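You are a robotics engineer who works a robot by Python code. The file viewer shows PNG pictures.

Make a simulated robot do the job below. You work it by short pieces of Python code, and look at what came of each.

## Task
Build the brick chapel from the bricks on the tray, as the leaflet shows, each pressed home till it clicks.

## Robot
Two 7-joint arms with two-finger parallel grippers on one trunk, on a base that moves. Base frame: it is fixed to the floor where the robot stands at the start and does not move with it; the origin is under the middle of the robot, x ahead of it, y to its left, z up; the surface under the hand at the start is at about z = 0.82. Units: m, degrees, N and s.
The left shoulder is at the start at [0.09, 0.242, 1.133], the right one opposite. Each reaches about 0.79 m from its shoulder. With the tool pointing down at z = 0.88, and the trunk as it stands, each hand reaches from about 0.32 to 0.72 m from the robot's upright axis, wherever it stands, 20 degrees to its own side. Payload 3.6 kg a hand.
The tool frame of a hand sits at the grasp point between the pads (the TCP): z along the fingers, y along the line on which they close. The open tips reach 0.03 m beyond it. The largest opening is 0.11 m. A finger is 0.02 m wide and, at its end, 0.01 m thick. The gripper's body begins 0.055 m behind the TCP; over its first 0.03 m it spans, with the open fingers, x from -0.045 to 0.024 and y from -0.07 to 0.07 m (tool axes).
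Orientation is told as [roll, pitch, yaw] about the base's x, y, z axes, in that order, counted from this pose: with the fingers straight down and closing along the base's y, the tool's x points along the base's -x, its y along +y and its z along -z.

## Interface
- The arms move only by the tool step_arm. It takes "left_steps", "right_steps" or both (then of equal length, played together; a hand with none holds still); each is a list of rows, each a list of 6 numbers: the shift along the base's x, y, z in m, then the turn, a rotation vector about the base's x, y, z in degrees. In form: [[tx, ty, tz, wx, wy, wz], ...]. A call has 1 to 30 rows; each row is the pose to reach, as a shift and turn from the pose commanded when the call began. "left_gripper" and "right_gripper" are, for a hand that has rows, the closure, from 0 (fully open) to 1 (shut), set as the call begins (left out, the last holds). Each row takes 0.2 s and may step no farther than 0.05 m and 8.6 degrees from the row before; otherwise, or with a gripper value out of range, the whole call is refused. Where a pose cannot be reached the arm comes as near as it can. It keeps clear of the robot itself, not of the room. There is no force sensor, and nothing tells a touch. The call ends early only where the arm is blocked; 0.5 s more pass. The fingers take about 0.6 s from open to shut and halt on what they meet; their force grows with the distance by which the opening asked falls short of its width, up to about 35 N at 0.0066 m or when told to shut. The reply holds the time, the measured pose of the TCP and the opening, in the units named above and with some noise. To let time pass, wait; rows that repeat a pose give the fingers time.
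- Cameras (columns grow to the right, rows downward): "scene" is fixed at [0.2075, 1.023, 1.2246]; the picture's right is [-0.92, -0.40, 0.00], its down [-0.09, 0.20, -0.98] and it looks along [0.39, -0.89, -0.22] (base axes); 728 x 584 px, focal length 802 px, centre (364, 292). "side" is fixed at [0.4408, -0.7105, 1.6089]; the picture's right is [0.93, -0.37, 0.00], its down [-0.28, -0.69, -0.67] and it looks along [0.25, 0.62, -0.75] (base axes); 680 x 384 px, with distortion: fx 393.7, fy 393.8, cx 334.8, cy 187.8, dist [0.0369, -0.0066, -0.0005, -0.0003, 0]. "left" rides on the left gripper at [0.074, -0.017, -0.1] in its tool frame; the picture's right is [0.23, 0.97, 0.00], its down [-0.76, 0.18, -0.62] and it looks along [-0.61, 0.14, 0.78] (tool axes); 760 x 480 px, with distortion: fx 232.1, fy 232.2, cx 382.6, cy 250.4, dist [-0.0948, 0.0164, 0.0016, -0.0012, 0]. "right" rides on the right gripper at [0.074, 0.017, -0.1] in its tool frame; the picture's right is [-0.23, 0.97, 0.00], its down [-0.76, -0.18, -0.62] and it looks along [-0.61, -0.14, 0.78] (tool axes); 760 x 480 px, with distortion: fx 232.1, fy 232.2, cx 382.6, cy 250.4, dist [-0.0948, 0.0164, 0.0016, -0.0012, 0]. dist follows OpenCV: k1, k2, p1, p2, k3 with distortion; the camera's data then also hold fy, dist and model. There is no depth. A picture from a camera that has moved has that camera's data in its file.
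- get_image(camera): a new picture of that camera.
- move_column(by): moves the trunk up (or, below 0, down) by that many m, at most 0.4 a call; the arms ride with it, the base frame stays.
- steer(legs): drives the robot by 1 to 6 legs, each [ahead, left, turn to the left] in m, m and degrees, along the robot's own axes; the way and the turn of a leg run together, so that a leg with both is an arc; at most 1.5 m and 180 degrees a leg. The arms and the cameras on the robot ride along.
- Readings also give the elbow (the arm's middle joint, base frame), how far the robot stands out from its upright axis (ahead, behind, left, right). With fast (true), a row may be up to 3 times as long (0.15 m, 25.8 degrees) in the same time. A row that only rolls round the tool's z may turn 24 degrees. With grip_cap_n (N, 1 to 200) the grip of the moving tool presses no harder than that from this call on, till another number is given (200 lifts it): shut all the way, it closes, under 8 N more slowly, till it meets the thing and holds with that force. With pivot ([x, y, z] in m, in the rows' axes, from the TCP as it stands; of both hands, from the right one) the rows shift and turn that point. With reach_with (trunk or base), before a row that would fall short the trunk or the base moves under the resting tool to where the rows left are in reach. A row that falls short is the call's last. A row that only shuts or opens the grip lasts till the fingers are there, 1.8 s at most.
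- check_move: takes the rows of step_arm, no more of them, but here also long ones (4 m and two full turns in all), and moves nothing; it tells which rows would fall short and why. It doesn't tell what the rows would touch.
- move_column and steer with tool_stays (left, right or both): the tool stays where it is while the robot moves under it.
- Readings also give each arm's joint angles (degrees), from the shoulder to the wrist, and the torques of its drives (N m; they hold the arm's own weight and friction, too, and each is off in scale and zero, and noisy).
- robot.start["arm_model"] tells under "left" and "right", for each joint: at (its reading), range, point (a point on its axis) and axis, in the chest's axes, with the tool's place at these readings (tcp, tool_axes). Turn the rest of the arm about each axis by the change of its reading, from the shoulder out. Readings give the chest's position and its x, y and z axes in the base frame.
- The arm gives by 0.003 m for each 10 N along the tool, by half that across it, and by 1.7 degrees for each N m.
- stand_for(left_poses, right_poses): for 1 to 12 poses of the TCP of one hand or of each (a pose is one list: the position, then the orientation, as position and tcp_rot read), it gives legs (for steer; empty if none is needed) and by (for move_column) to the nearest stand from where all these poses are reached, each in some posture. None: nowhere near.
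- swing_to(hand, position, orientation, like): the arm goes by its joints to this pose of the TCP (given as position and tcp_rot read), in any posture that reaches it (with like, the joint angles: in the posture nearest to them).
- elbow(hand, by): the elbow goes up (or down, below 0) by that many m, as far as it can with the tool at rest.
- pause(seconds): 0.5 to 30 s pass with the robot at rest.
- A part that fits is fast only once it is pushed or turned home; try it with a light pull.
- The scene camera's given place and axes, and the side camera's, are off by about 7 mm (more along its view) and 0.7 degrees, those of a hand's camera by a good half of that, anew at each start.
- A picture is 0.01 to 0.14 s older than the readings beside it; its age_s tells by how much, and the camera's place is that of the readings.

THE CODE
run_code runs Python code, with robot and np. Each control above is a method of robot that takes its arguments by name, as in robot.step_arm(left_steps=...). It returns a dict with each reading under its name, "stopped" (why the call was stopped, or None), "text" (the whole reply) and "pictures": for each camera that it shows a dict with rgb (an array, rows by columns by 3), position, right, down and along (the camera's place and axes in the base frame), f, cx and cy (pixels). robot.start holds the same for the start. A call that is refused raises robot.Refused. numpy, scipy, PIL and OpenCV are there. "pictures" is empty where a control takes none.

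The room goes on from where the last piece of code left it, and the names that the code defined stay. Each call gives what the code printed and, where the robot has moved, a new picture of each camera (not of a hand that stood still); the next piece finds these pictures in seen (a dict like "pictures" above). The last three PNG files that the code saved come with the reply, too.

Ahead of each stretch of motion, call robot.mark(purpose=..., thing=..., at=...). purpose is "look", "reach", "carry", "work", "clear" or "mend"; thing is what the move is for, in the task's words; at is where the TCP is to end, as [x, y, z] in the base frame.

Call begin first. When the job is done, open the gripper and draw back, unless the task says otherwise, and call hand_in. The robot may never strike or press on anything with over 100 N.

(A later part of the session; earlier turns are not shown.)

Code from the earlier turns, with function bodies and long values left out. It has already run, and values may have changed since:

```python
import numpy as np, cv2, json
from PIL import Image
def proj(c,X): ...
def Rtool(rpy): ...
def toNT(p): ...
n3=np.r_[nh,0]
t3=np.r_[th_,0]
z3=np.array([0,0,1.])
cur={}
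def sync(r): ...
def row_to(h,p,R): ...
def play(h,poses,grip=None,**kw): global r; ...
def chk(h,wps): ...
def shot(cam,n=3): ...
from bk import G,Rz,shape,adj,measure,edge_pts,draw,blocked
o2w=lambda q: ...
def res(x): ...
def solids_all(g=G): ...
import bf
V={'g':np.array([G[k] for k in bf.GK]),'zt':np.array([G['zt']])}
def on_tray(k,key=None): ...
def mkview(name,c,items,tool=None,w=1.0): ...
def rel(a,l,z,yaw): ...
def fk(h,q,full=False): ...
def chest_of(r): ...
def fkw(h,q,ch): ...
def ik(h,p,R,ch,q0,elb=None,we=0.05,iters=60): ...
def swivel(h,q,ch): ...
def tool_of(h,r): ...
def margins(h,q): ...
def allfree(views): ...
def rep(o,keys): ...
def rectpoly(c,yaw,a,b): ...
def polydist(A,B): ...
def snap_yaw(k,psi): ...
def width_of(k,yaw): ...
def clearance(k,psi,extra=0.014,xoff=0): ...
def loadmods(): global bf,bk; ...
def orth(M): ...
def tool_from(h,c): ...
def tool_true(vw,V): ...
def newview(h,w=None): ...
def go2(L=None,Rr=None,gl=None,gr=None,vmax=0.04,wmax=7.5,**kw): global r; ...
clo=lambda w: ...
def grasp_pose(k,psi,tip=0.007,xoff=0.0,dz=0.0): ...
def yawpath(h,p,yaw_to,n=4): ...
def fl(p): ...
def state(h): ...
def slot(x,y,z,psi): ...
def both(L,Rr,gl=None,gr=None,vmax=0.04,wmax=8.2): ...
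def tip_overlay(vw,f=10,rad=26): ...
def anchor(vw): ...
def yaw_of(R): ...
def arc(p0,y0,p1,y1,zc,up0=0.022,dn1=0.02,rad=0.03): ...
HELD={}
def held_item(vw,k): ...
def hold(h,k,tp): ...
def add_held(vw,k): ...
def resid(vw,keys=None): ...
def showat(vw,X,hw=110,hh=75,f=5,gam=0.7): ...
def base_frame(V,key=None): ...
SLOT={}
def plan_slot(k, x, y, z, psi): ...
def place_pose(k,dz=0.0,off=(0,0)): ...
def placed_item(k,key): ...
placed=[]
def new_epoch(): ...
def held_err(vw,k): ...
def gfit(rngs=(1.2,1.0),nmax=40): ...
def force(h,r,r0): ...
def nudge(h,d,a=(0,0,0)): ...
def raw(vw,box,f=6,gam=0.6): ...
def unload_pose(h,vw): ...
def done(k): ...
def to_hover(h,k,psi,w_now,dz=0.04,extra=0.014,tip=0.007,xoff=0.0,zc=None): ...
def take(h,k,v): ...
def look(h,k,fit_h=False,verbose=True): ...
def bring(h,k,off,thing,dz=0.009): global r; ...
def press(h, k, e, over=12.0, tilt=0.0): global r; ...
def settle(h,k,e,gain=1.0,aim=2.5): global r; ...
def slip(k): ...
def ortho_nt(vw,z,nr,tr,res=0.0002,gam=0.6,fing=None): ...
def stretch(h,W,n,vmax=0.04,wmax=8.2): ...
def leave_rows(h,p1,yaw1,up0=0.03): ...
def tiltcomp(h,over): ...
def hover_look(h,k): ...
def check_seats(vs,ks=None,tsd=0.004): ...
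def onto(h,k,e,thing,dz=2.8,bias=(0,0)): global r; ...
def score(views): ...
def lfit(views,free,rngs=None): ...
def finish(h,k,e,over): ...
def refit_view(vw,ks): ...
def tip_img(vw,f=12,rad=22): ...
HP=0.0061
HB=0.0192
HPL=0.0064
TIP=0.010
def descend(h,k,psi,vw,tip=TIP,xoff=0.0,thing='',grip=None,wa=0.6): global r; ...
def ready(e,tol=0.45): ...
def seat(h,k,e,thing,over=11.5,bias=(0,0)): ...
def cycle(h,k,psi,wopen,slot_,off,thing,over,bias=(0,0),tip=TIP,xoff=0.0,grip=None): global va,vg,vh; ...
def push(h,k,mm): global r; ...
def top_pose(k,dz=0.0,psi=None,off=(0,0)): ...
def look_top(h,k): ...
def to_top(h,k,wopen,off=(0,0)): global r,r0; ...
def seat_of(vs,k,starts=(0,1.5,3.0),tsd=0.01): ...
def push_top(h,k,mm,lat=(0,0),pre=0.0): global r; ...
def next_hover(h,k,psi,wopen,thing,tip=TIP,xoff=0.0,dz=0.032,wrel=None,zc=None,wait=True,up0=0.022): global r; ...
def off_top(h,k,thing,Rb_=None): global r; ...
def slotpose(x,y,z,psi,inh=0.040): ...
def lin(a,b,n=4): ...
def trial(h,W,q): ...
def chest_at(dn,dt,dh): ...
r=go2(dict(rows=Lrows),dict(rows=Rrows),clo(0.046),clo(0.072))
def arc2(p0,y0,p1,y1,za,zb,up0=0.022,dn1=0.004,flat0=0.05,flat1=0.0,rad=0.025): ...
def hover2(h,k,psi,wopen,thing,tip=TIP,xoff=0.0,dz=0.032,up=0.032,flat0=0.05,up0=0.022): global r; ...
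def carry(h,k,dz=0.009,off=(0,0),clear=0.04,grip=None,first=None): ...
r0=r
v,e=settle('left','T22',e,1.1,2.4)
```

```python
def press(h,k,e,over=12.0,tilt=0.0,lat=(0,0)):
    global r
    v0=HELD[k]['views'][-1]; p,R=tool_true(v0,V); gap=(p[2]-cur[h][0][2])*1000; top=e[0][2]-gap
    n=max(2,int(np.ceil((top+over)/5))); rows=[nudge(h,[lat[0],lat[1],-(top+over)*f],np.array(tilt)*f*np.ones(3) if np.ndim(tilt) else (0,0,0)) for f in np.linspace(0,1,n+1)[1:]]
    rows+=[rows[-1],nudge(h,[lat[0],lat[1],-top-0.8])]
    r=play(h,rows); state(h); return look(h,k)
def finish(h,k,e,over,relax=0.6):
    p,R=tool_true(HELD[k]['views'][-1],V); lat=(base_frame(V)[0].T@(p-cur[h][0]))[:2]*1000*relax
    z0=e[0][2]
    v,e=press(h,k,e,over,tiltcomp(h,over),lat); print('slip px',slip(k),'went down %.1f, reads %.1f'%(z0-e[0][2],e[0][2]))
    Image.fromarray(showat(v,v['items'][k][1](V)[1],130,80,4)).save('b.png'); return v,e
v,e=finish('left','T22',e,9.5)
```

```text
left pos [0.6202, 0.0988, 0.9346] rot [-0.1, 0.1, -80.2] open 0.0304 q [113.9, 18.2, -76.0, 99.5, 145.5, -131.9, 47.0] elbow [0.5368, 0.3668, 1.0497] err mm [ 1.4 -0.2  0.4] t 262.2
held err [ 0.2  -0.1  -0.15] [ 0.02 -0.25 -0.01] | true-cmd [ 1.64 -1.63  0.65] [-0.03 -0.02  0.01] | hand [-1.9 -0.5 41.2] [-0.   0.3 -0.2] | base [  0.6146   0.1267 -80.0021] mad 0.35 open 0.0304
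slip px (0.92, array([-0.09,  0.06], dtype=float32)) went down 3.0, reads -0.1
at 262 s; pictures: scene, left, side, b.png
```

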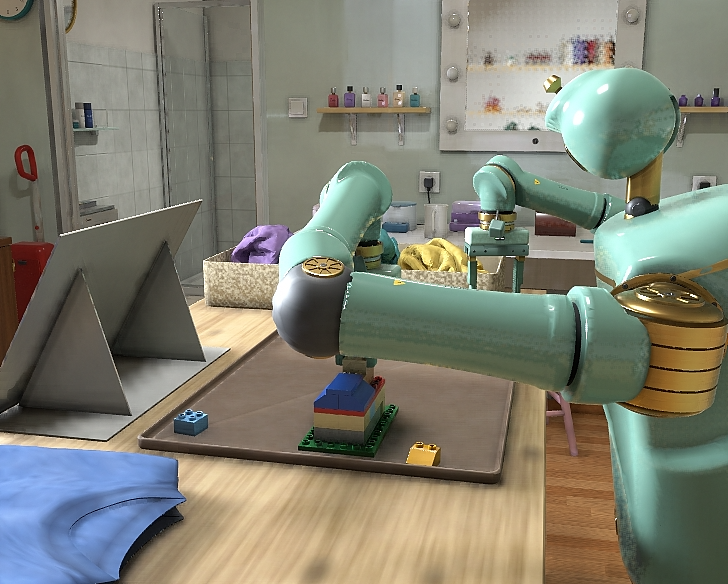

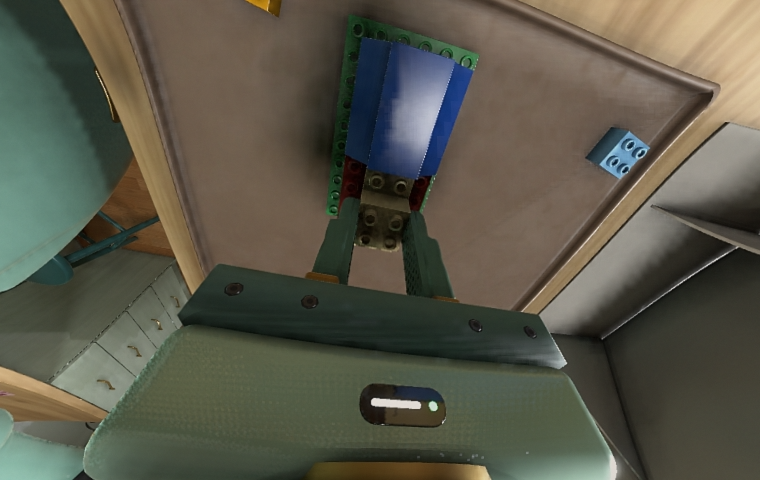

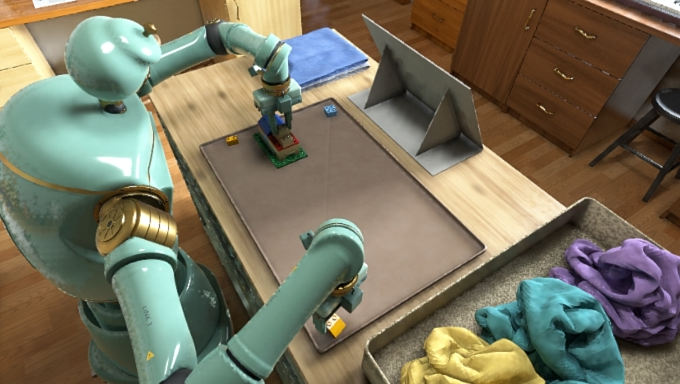

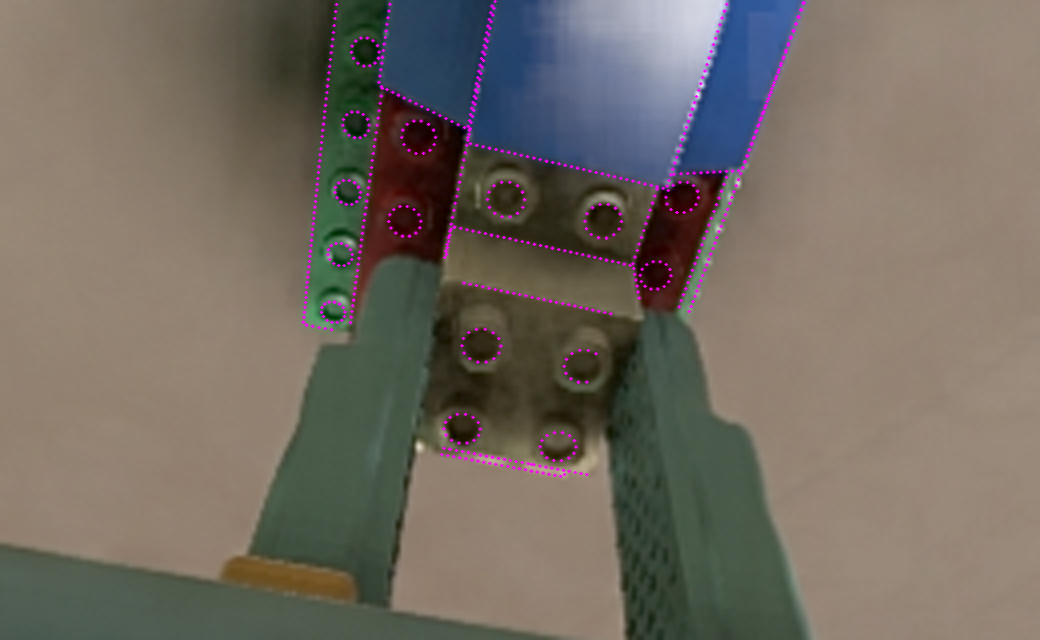

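```python
done('T22')
cs=robot.get_image(camera='scene')['pictures']['scene']; cd=robot.get_image(camera='side')['pictures']['side']
def ray_(c,u,v):
    x,y=(u-c['cx'])/c['f'],(v-c['cy'])/c.get('fy',c['f'])
    if c.get('dist') is not None: x,y=cv2.undistortPoints(np.array([[[x,y]]],'f'),np.eye(3),np.array(c['dist'],'f'))[0,0]
    d=x*np.array(c['right'])+y*np.array(c['down'])+np.array(c['along']); return np.array(c['position']),d/np.linalg.norm(d)
def tri(a,b):
    A=np.zeros((3,3));B=np.zeros(3)
    for p,d in(a,b): M=np.eye(3)-np.outer(d,d); A+=M; B+=M@p
    return np.linalg.solve(A,B)
for nm,a,b in(('top+t',(60,235),(362,14)),('top-t',(200,200),(473,88)),('apex+t',(77,269),(386,62)),('foot+t',(130,415),(363,109))):
    X=tri(ray_(cs,*a),ray_(cd,*b)); print(nm,np.round(toNT(X),3),round(X[2],3))
vw=newview('left'); lfit([vw],[]); cam=bf.camof(vw,V); im=vw['c']['rgb'].copy(); S=6; x0_,y0_=560,90
big=np.array(Image.fromarray(im[y0_:y0_+130,x0_:x0_+170]).resize((170*S,130*S),Image.BICUBIC))
gp=grasp_pose('Ba',-100)
for sg in(-1,1):
    for zz,col in((0.0322,(255,0,255)),):
        P_=np.array([gp[0]+gp[1]@[x,sg*y,zz] for x,y in((-.01,.022),(.01,.022),(.01,.0335),(-.01,.0335))])
        cv2.polylines(big,[np.round((proj(cam,P_)-[x0_,y0_]+0.5)*S).astype('int32')],True,col,1)
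for nn in(0.86,0.87,0.88):
    P_=np.array([nn*n3+tt*t3+z3*(V['zt'][0]+0.008) for tt in np.linspace(0.02,0.11,6)]); cv2.polylines(big,[np.round((proj(cam,P_)-[x0_,y0_]+0.5)*S).astype('int32')],False,(0,255,0),1)
Image.fromarray(big).save('a.png'); print(toNT(gp[0]))
```

```text
top+t [0.961 0.126] 1.087
top-t [ 0.972 -0.299] 1.082
apex+t [0.992 0.025] 1.005
foot+t [0.929 0.047] 0.827
[0.83   0.0611]
at 262 s; pictures: a.png
```

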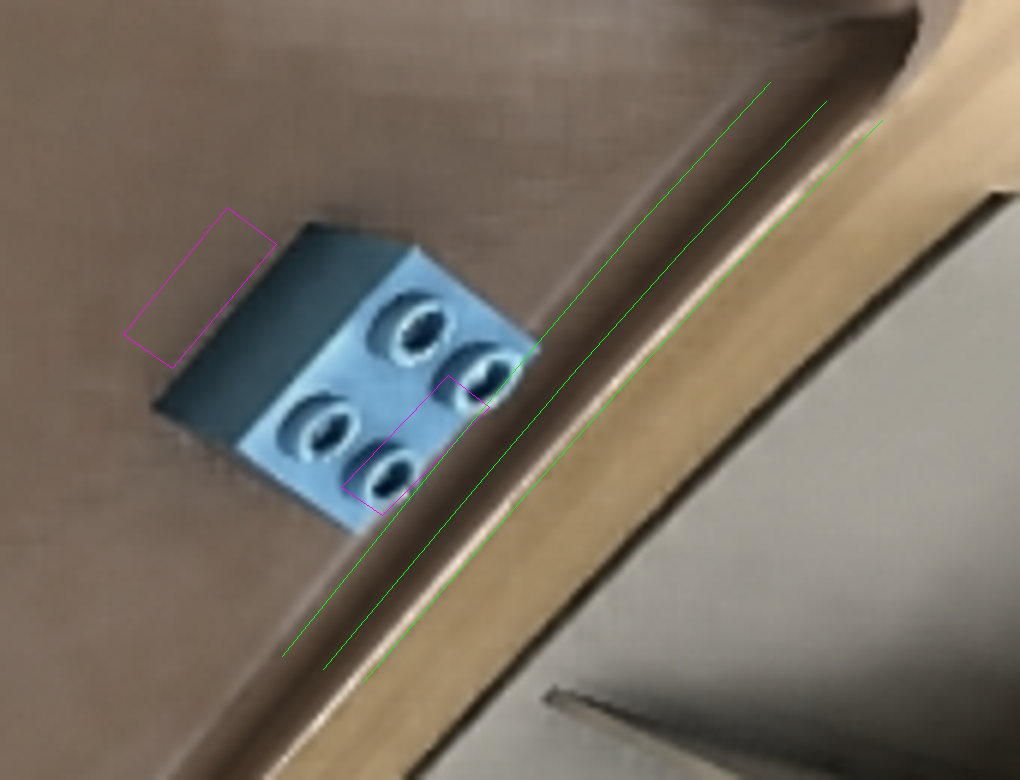

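```python
va=hover2('left','Ba',-100,0.043,'light blue 2x2 brick',up=0.03,flat0=0.045); print(seat_of([va],'T22'))
```

```text
left pos [0.8054, 0.2105, 0.8952] rot [0.1, 0.1, -89.0] open 0.0434 q [104.8, 9.6, -60.5, 48.2, 118.8, -137.8, -6.9] elbow [0.5505, 0.3235, 1.0053] err mm [ 0.4 -0.8 -0.5] t 264.8
hover fit 0.29 {'Ba': (113, 0.24)} moved [0.9  1.31 0.24] view [-0.2 -0.3  0.5  0.3  0.9  0.9]
T22 dz 1.00(4.00) tilt [0. 0.] n=1
at 265 s; pictures: scene, left, side, c.png
```

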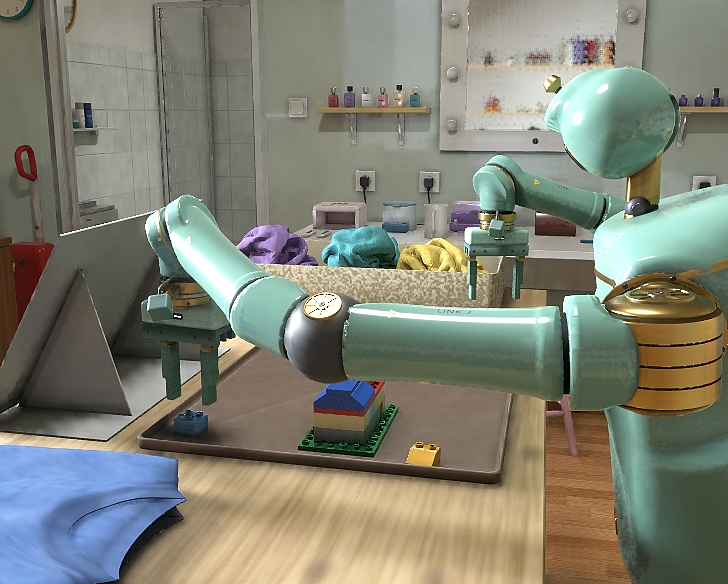

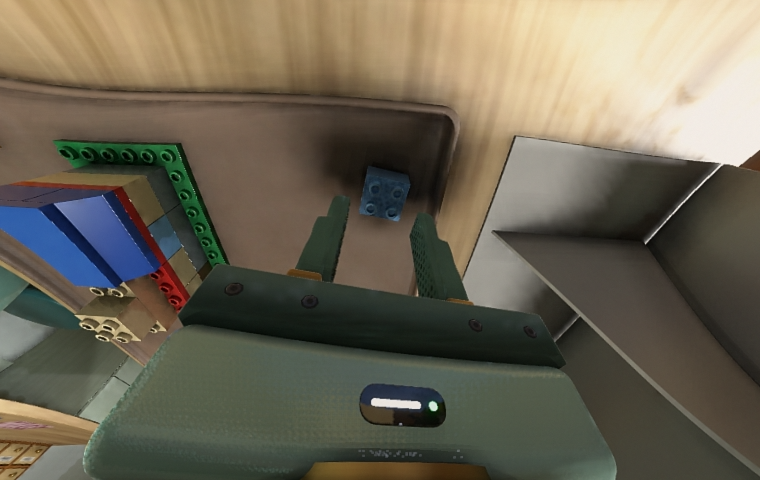

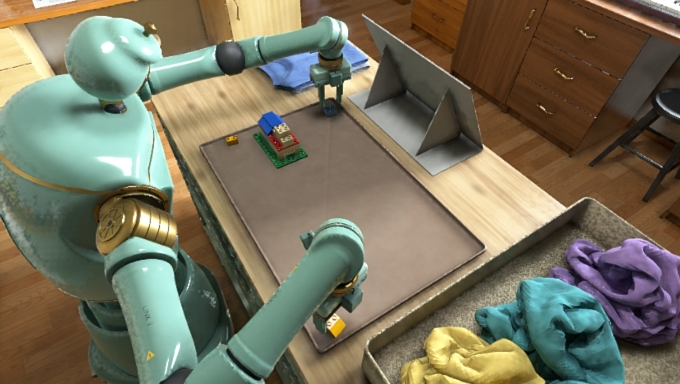

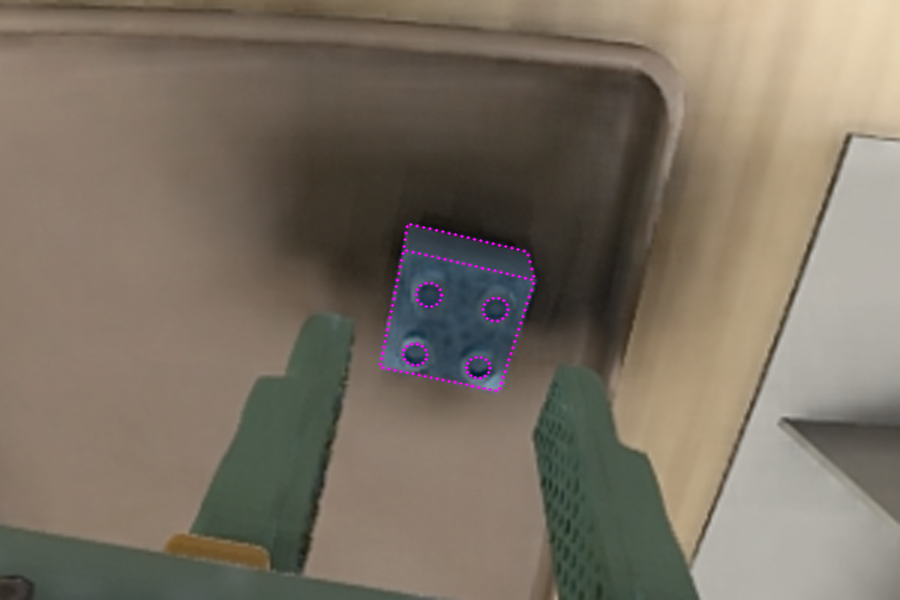

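```python
vg=descend('left','Ba',-100,va,TIP,0.0,'light blue 2x2 brick')
take('left','Ba',vg); plan_slot('Ba',-0.032,0,HP+4*HB+HPL,-90)
vh=bring('left','Ba',(0,0),'light blue 2x2 brick'); e=held_err(vh,'Ba'); print(seat_of([vh],'T22'))
```

```text
hover true-cmd [ 0.8 -3.4 -0.6]
at grasp: true-cmd [ 0.67 -0.12 -0.13] [0.35 0.14 0.05] mad 0.28 {'Ba': (123, 0.25)} in hand [ 0.2 -0.9 39.9]
left pos [0.621, 0.0979, 0.9604] rot [-0.3, 0.0, -79.8] open 0.0304 q [119.7, 18.0, -78.5, 96.9, 149.2, -129.7, 44.5] elbow [0.5323, 0.3657, 1.0777] err mm [-0.8  1.3 -1.5] t 269.1
held err [ 1.62 -1.35  8.23] [0.28 0.02 0.1 ] | true-cmd [ 0.52  0.64 -0.82] [-0.33 -0.04  0.22] | hand [ 0.2 -0.6 39.8] [-0.1  0.   0. ] | base [  0.6148   0.1269 -79.9169] mad 0.33 open 0.0304
{'base': (282, 0.22), 'Ra': (73, 0.22), 'Sb': (42, 0.19), 'Sa': (80, 0.38), 'tileB': (104, 0.18), 'Ta': (29, 0.31), 'T22': (39, 0.28), 'Ba': (89, 0.13)}
T22 dz -0.55(0.46) tilt [0.1 0.4] n=39
at 269 s; pictures: scene, left, side, a.png
```

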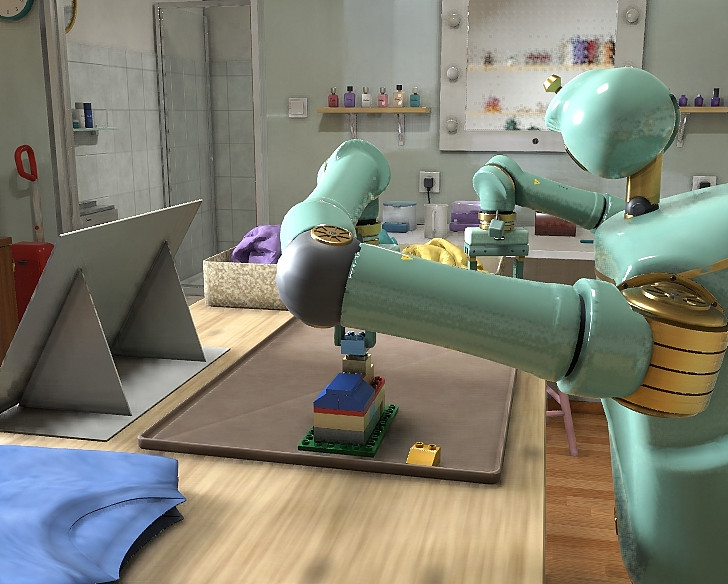

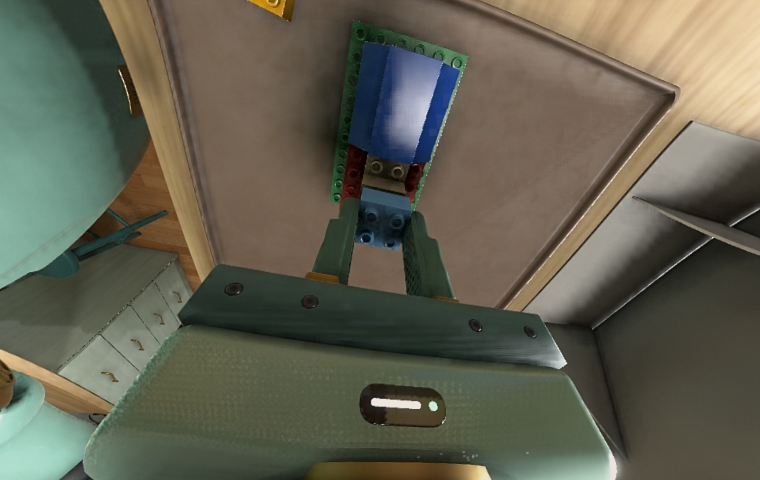

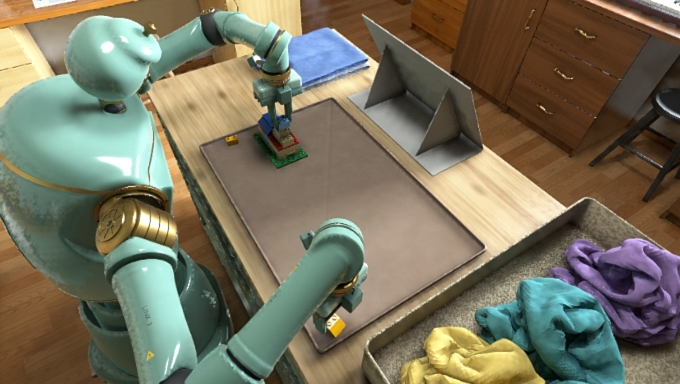

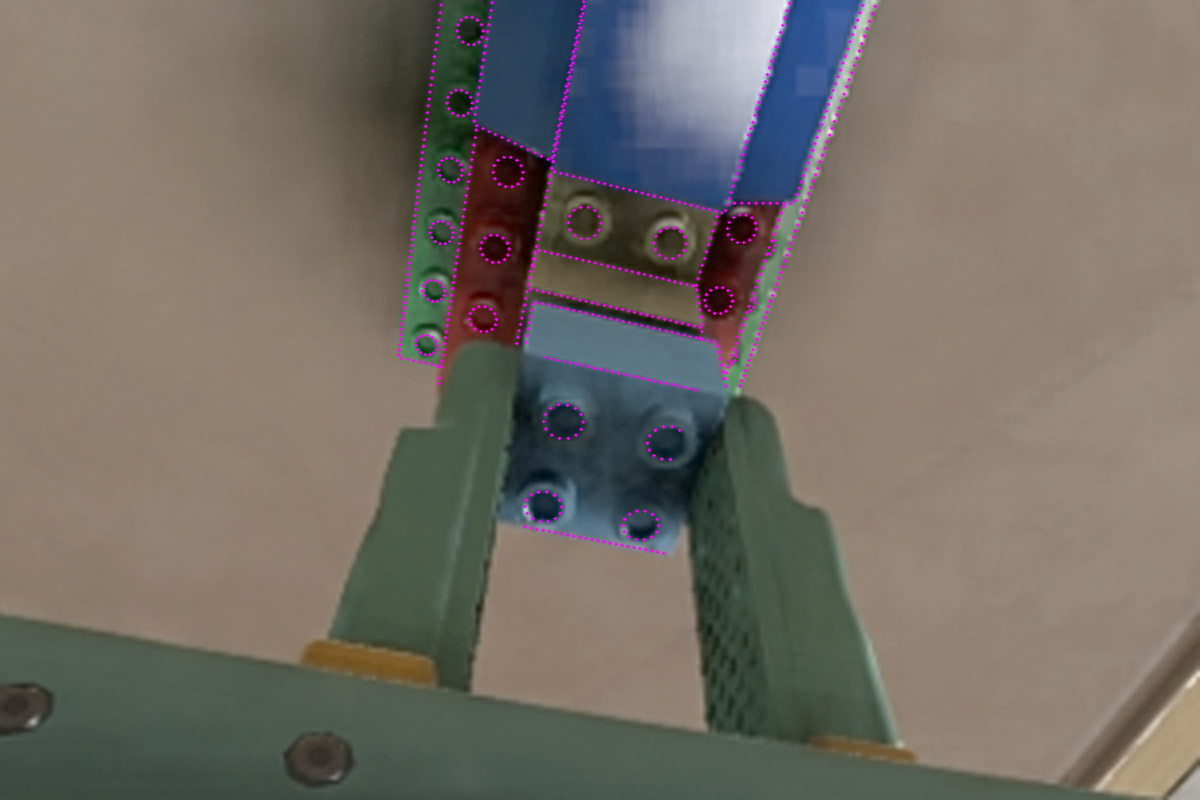

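```python
v,e=onto('left','Ba',e,'light blue 2x2 brick',dz=2.4); print(ready(e))
if ready(e): v,e=finish('left','Ba',e,9.5)
```

```text
held err [-0.73  0.37  4.36] [ 0.21 -0.09  0.17] | true-cmd [0.11 2.04 1.14] [-0.27  0.07  0.28] | hand [ 0.2 -0.6 39.8] [-0.1  0.   0. ] | base [  0.6148   0.1292 -80.0315] mad 0.34 open 0.0304
False
at 270 s; pictures: scene, left, side
```

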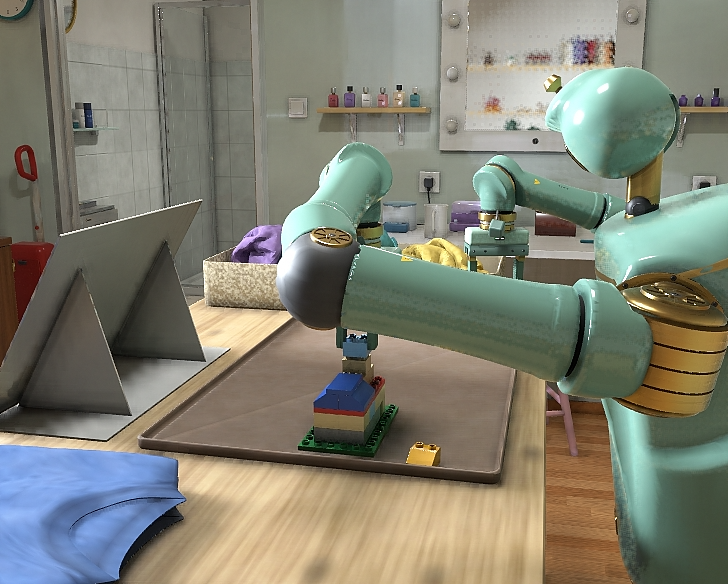

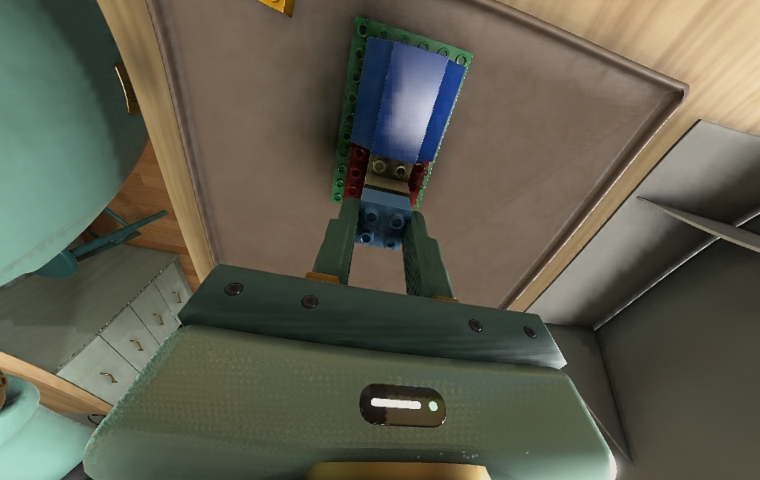

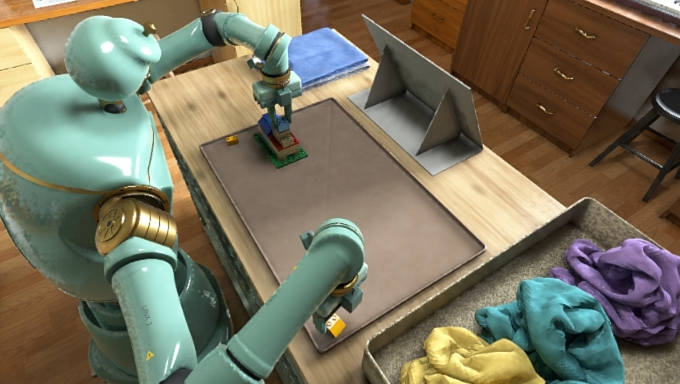

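```python
v,e=look('left','Ba'); print(resid(v,['base']+placed))
Image.fromarray(showat(v,v['items']['Ba'][1](V)[1]+[0,0.02,0],100,100,5)).save('b.png')
```

```text
held err [-0.74  0.36  4.33] [ 0.21 -0.09  0.18] | true-cmd [0.11 2.17 1.11] [-0.27  0.07  0.28] | hand [ 0.2 -0.6 39.8] [-0.1  0.   0. ] | base [  0.6148   0.1293 -80.037 ] mad 0.34 open 0.0304
{'base': (275, 0.21), 'Ra': (78, 0.22), 'Sb': (43, 0.14), 'Sa': (84, 0.32), 'tileB': (109, 0.28), 'Ta': (30, 0.32), 'T22': (40, 0.2)}
at 270 s; pictures: b.png
```

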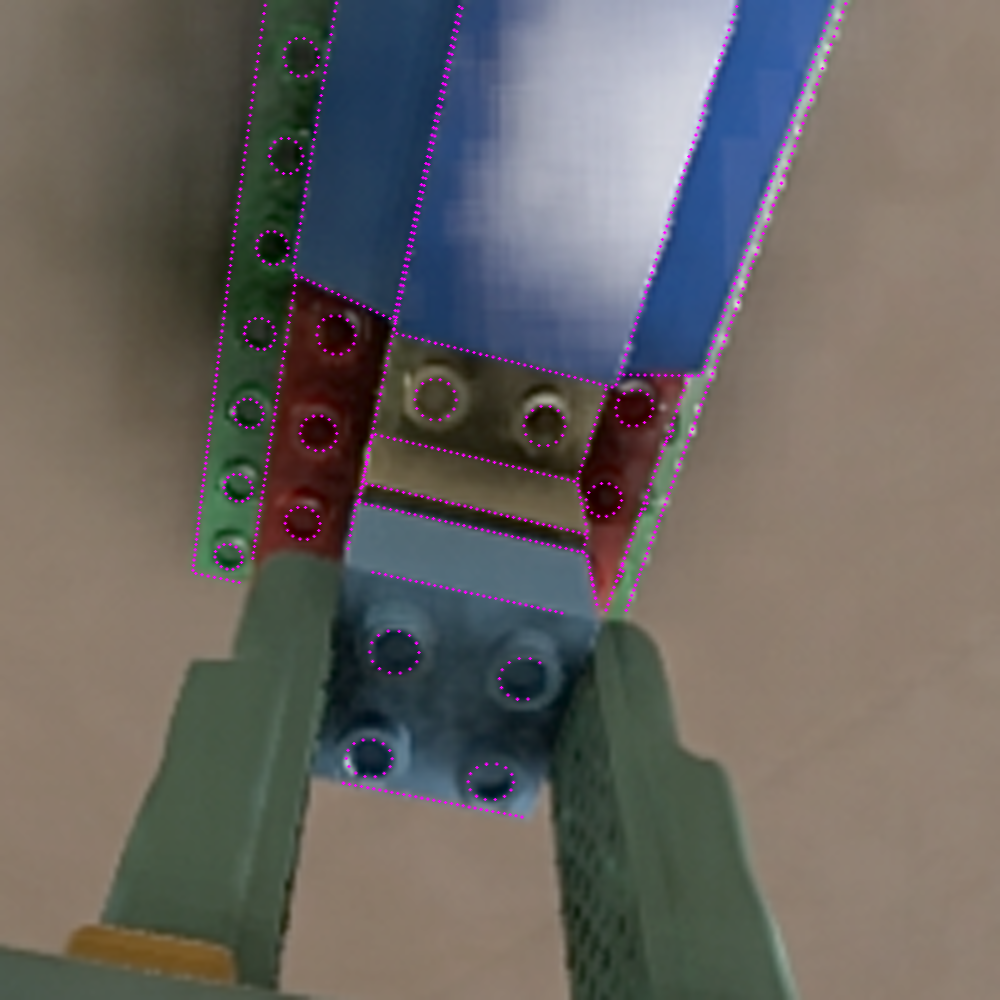

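```python
v,e=settle('left','Ba',e,2.0,2.9); print(ready(e))
if ready(e): v,e=finish('left','Ba',e,9.5)
```

```text
held err [ 0.43 -0.12  3.69] [0.31 0.13 0.12] | true-cmd [ 0.12 -0.53  0.79] [-0.37 -0.15  0.26] | hand [ 0.2 -0.6 39.8] [-0.1  0.   0. ] | base [  0.6149   0.1268 -79.998 ] mad 0.35 open 0.0304
True
left pos [0.6195, 0.0967, 0.9537] rot [-0.2, 0.0, -80.1] open 0.0304 q [118.6, 17.8, -77.8, 97.9, 148.5, -130.3, 45.6] elbow [0.5355, 0.3619, 1.0709] err mm [-1.8  0.7  1.7] t 271.9
held err [ 0.36 -0.04  0.36] [ 0.16 -0.01  0.05] | true-cmd [-0.77 -0.47  1.16] [-0.22 -0.01  0.08] | hand [ 0.2 -0.6 39.8] [-0.1  0.   0. ] | base [  0.6143   0.1267 -80.1167] mad 0.36 open 0.0304
slip px (0.93, array([-0.02,  0.04], dtype=float32)) went down 3.3, reads 0.4
at 272 s; pictures: scene, left, side, b.png
```

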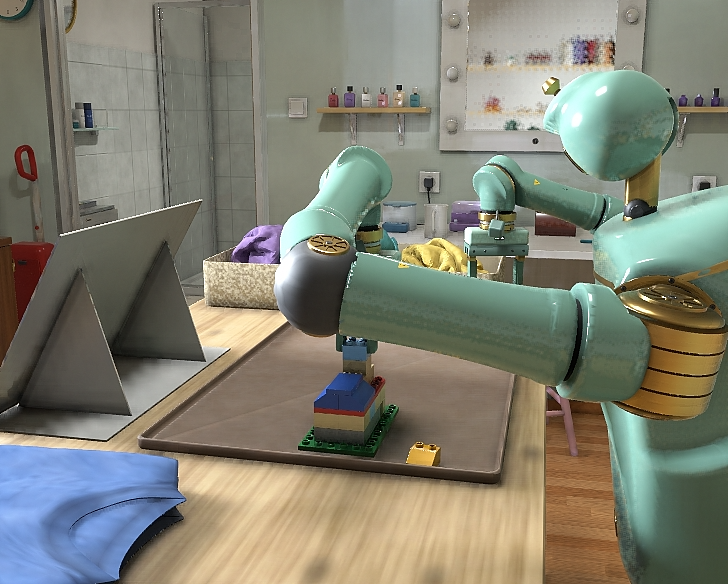

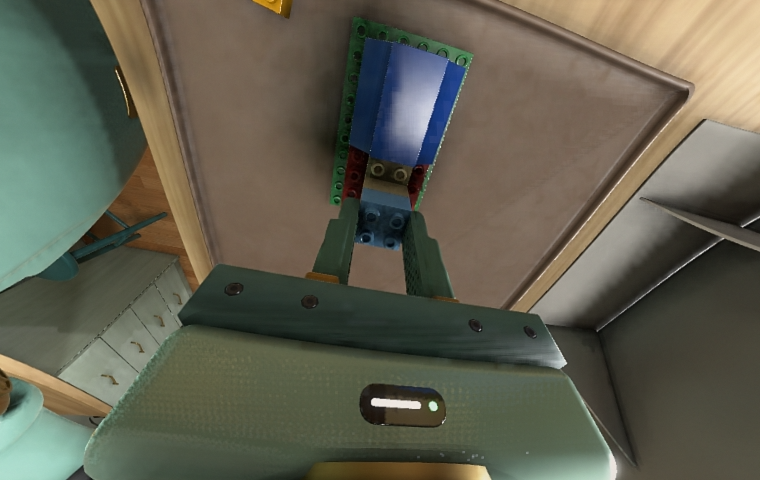

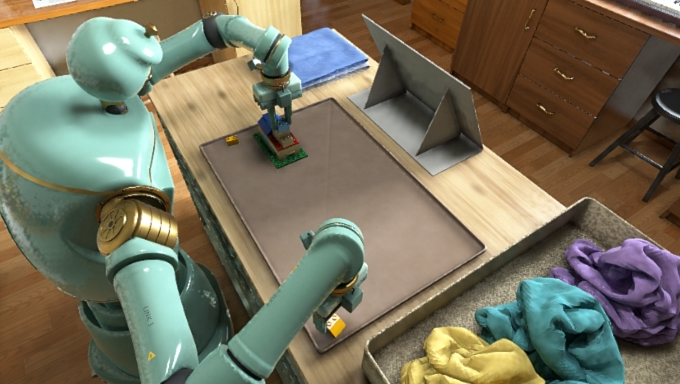

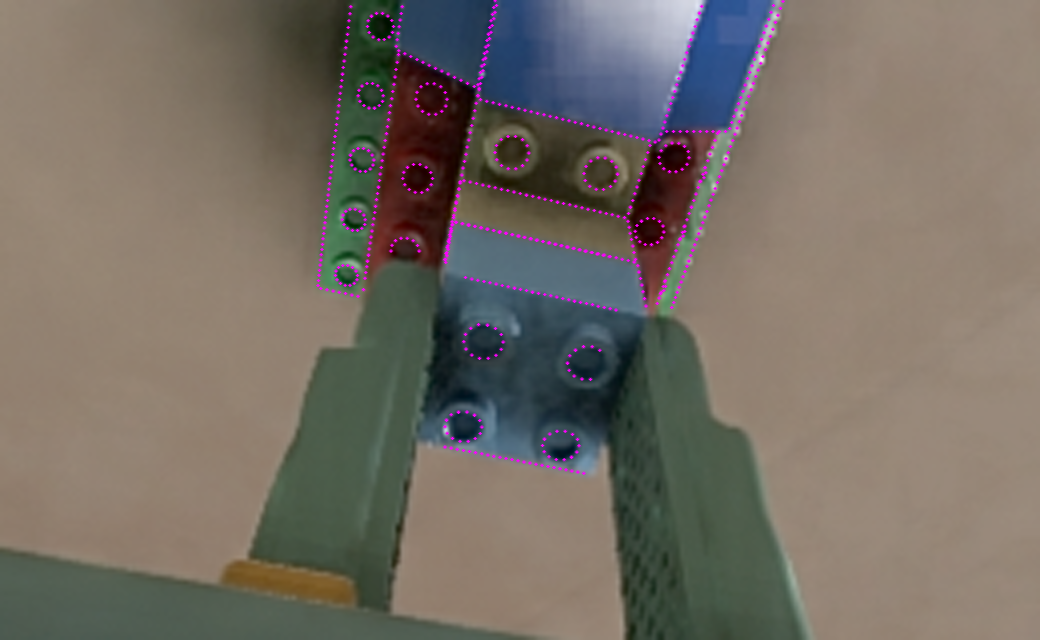

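```python
done('Ba')
Rh=Rtool([0,0,snap_yaw('Ya',-102)]).T@Rz(V['p_Ya'][2]); print('high side in tool axes',np.round(Rh@[0,1,0],2),clearance('Ya',-102,0.014,-0.007))
assert (Rh@[0,1,0])[0]<-0.9
va=hover2('left','Ya',-102,0.045,'first yellow slope brick',xoff=-0.007,up=0.03,flat0=0.045); print(seat_of([va],'Ba'))
```

```text
high side in tool axes [-1.  0.  0.] (np.float64(-102.2), 0.032, [(np.float64(0.081), 'base'), (np.float64(0.024), 'base')])
left pos [0.4896, 0.1879, 0.8968] rot [-0.2, 0.1, -91.6] open 0.0452 q [110.7, 40.0, -75.1, 137.3, 146.1, -124.2, 46.6] elbow [0.4853, 0.4719, 1.0324] err mm [-2.8  1.   1.1] t 274.3
hover fit 0.21 {'Ya': (104, 0.25)} moved [-0.31  1.79 -0.19] view [-0.   0.2  0.1 -0.2  1.2  1. ]
Ba dz 1.00(4.00) tilt [0. 0.] n=1
at 274 s; pictures: scene, left, side, c.png
```

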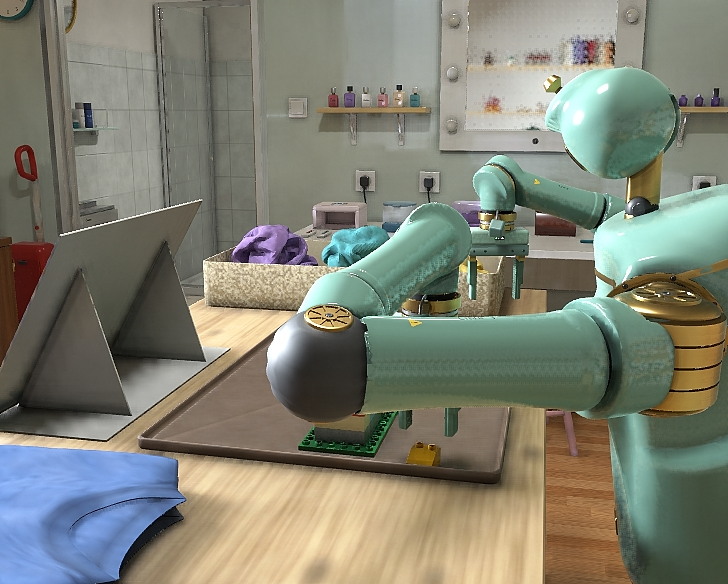

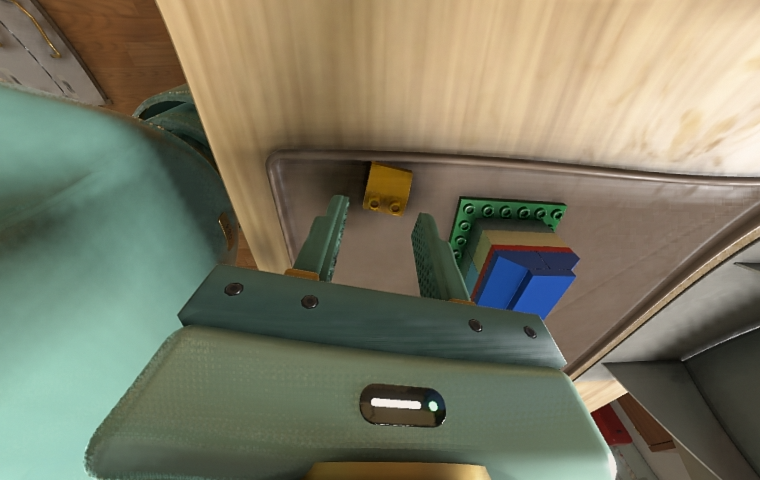

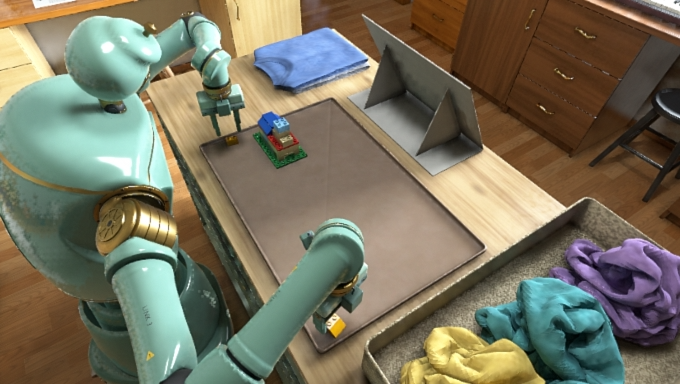

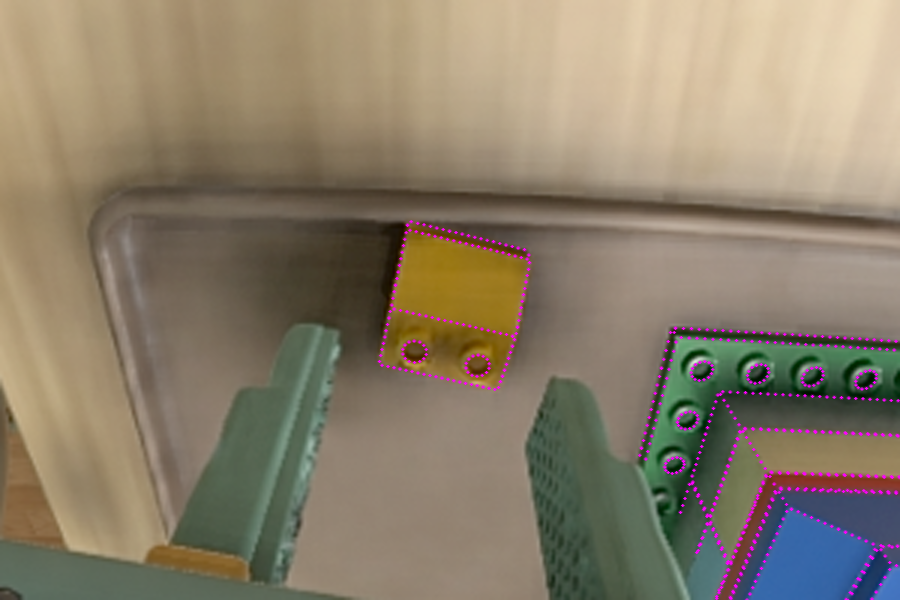

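```python
vg=descend('left','Ya',-102,va,TIP,-0.007,'first yellow slope brick')
take('left','Ya',vg); plan_slot('Ya',-0.016,0,HP+5*HB+HPL,-90); print('high side in base',SLOT['Ya']['R']@[0,1,0])
assert (SLOT['Ya']['R']@[0,1,0])[0]<-0.9
vh=bring('left','Ya',(0,0),'first yellow slope brick'); e=held_err(vh,'Ya'); print(seat_of([vh],'Ba'))
```

```text
hover true-cmd [-2.2  0.6  1. ]
at grasp: true-cmd [ 1.17  2.06 -0.32] [-0.18 -0.06 -0.05] mad 0.2 {'Ya': (123, 0.15)} in hand [ 5.3 -1.1 39.7]
high side in base [-1.  0.  0.]
left pos [0.6181, 0.1057, 0.9783] rot [0.0, 0.2, -80.2] open 0.0305 q [122.8, 19.2, -78.4, 97.2, 152.8, -131.2, 44.9] elbow [0.5307, 0.3698, 1.0941] err mm [ 0.7 -2.2 -2.6] t 278.8
held err [-0.38 -0.53  6.59] [ 0.06 -0.39  0.12] | true-cmd [ 2.   -1.14 -2.31] [-0.01  0.21 -0.03] | hand [ 5.6 -0.6 39.8] [ 0.1  0.2 -0.1] | base [  0.6145   0.1284 -80.184 ] mad 0.36 open 0.0305
{'base': (262, 0.24), 'Ra': (57, 0.31), 'Sb': (37, 0.27), 'Sa': (72, 0.36), 'tileB': (93, 0.15), 'Ta': (27, 0.23), 'T22': (5, 0.5), 'Ba': (2, 0.73), 'Ya': (91, 0.22)}
Ba dz 0.98(4.00) tilt [0.1 0. ] n=2
at 279 s; pictures: scene, left, side, a.png
```

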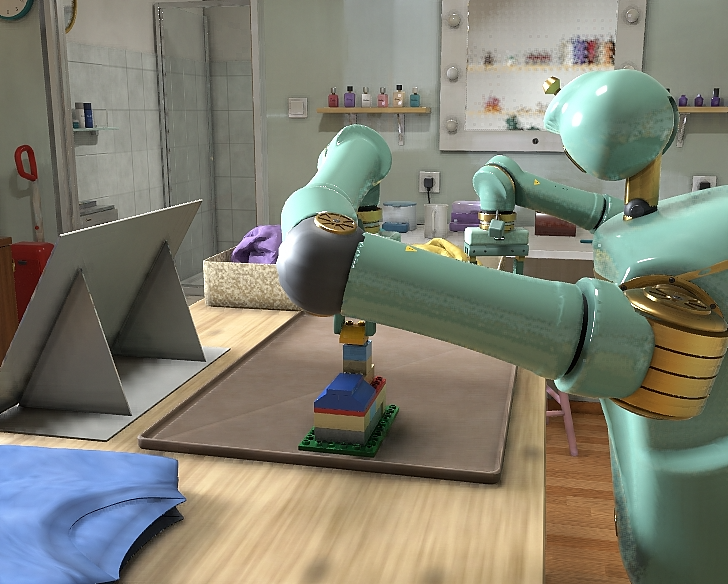

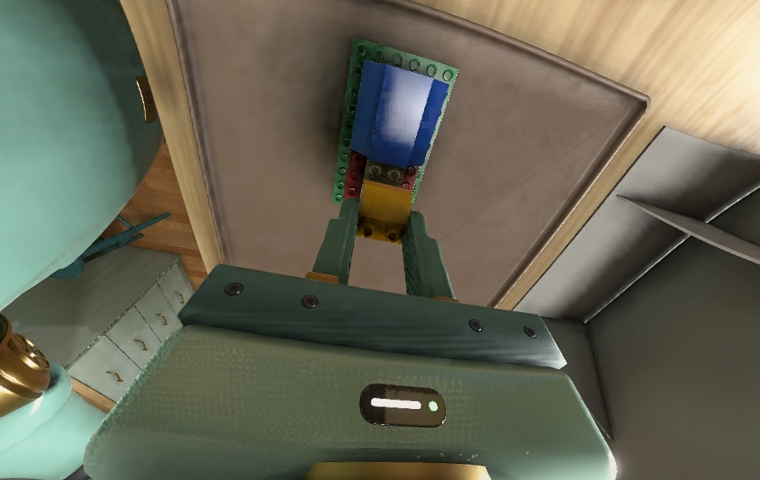

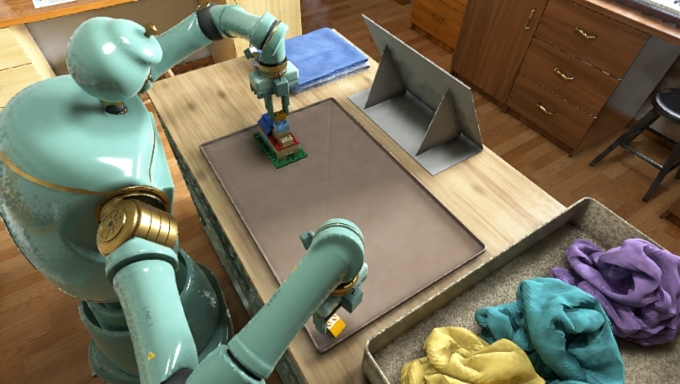

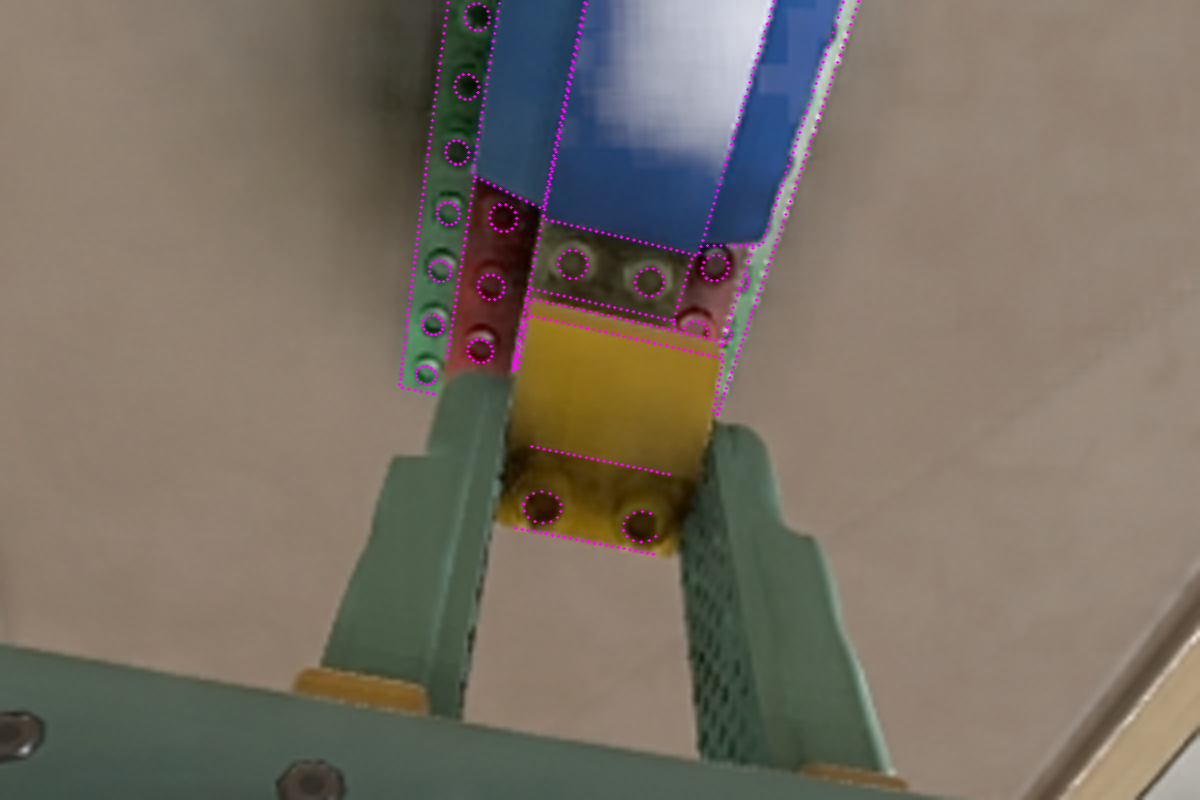

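```python
r0=r
v,e=onto('left','Ya',e,'first yellow slope brick',dz=2.0,bias=(0.3,-0.1)); print(ready(e),force('left',r,r0))
c=robot.get_image(camera='scene')['pictures']['scene']; Image.fromarray(c['rgb'][305:395,310:400]).resize((810,810),Image.BICUBIC).save('a.png')
```

```text
held err [ 1.51 -0.31  4.06] [ 0.15 -0.18  0.13] | true-cmd [ 1.4   0.24 -0.23] [-0.09 -0.01  0.07] | hand [ 5.6 -0.6 39.8] [ 0.1  0.2 -0.1] | base [  0.6139   0.1284 -80.204 ] mad 0.36 open 0.0305
False (array([0.8, 1.3, 4.6]), array([-0.44, -0.06,  0.04]))
at 279 s; pictures: scene, side, a.png
```

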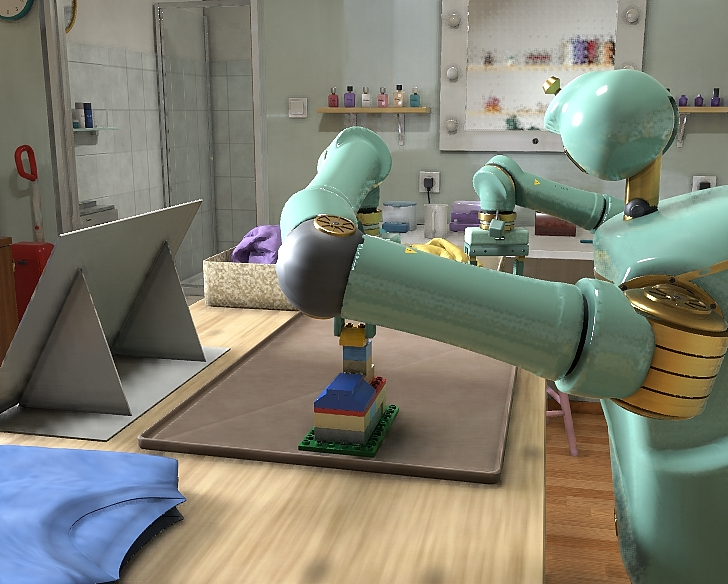

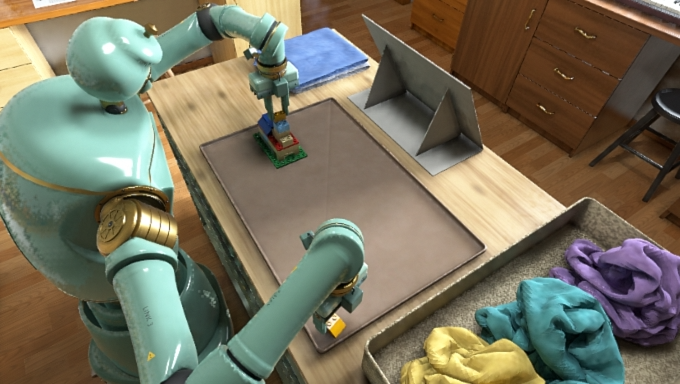

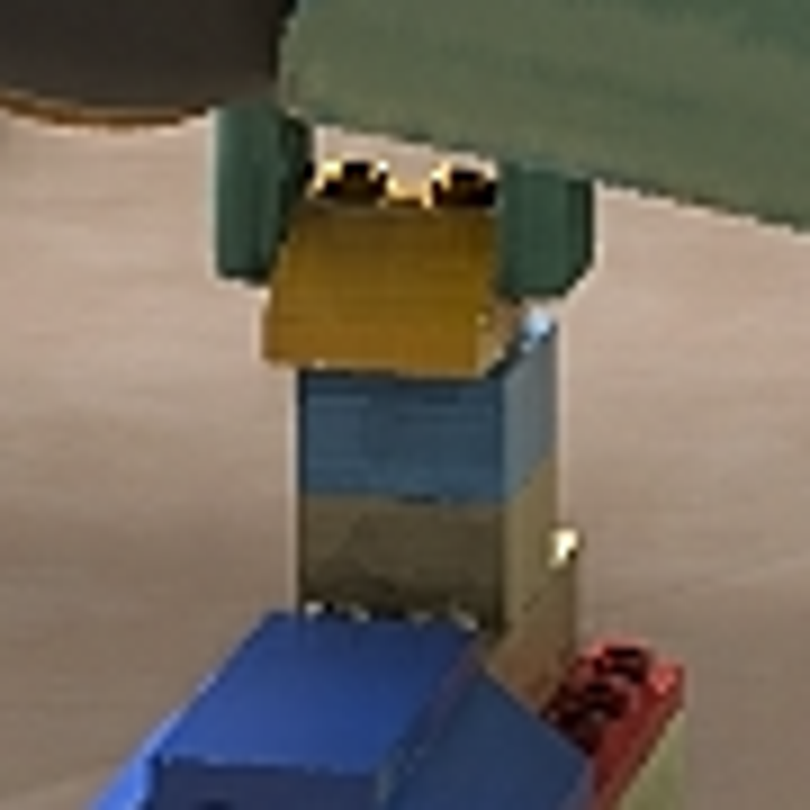

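```python
r=play('left',[nudge('left',[-1.6,0.25,0.0])]); v,e=look('left','Ya'); print(force('left',r,r0))
```

```text
held err [ 0.31 -0.11  3.07] [ 0.16 -0.39  0.12] | true-cmd [ 0.84  0.93 -1.25] [-0.1   0.21  0.11] | hand [ 5.6 -0.6 39.8] [ 0.1  0.2 -0.1] | base [  0.6133   0.1288 -80.1573] mad 0.36 open 0.0305
(array([-2.5,  6.4, -0.7]), array([-0.91, -0.54, -0.11]))
at 280 s; pictures: scene, side
```

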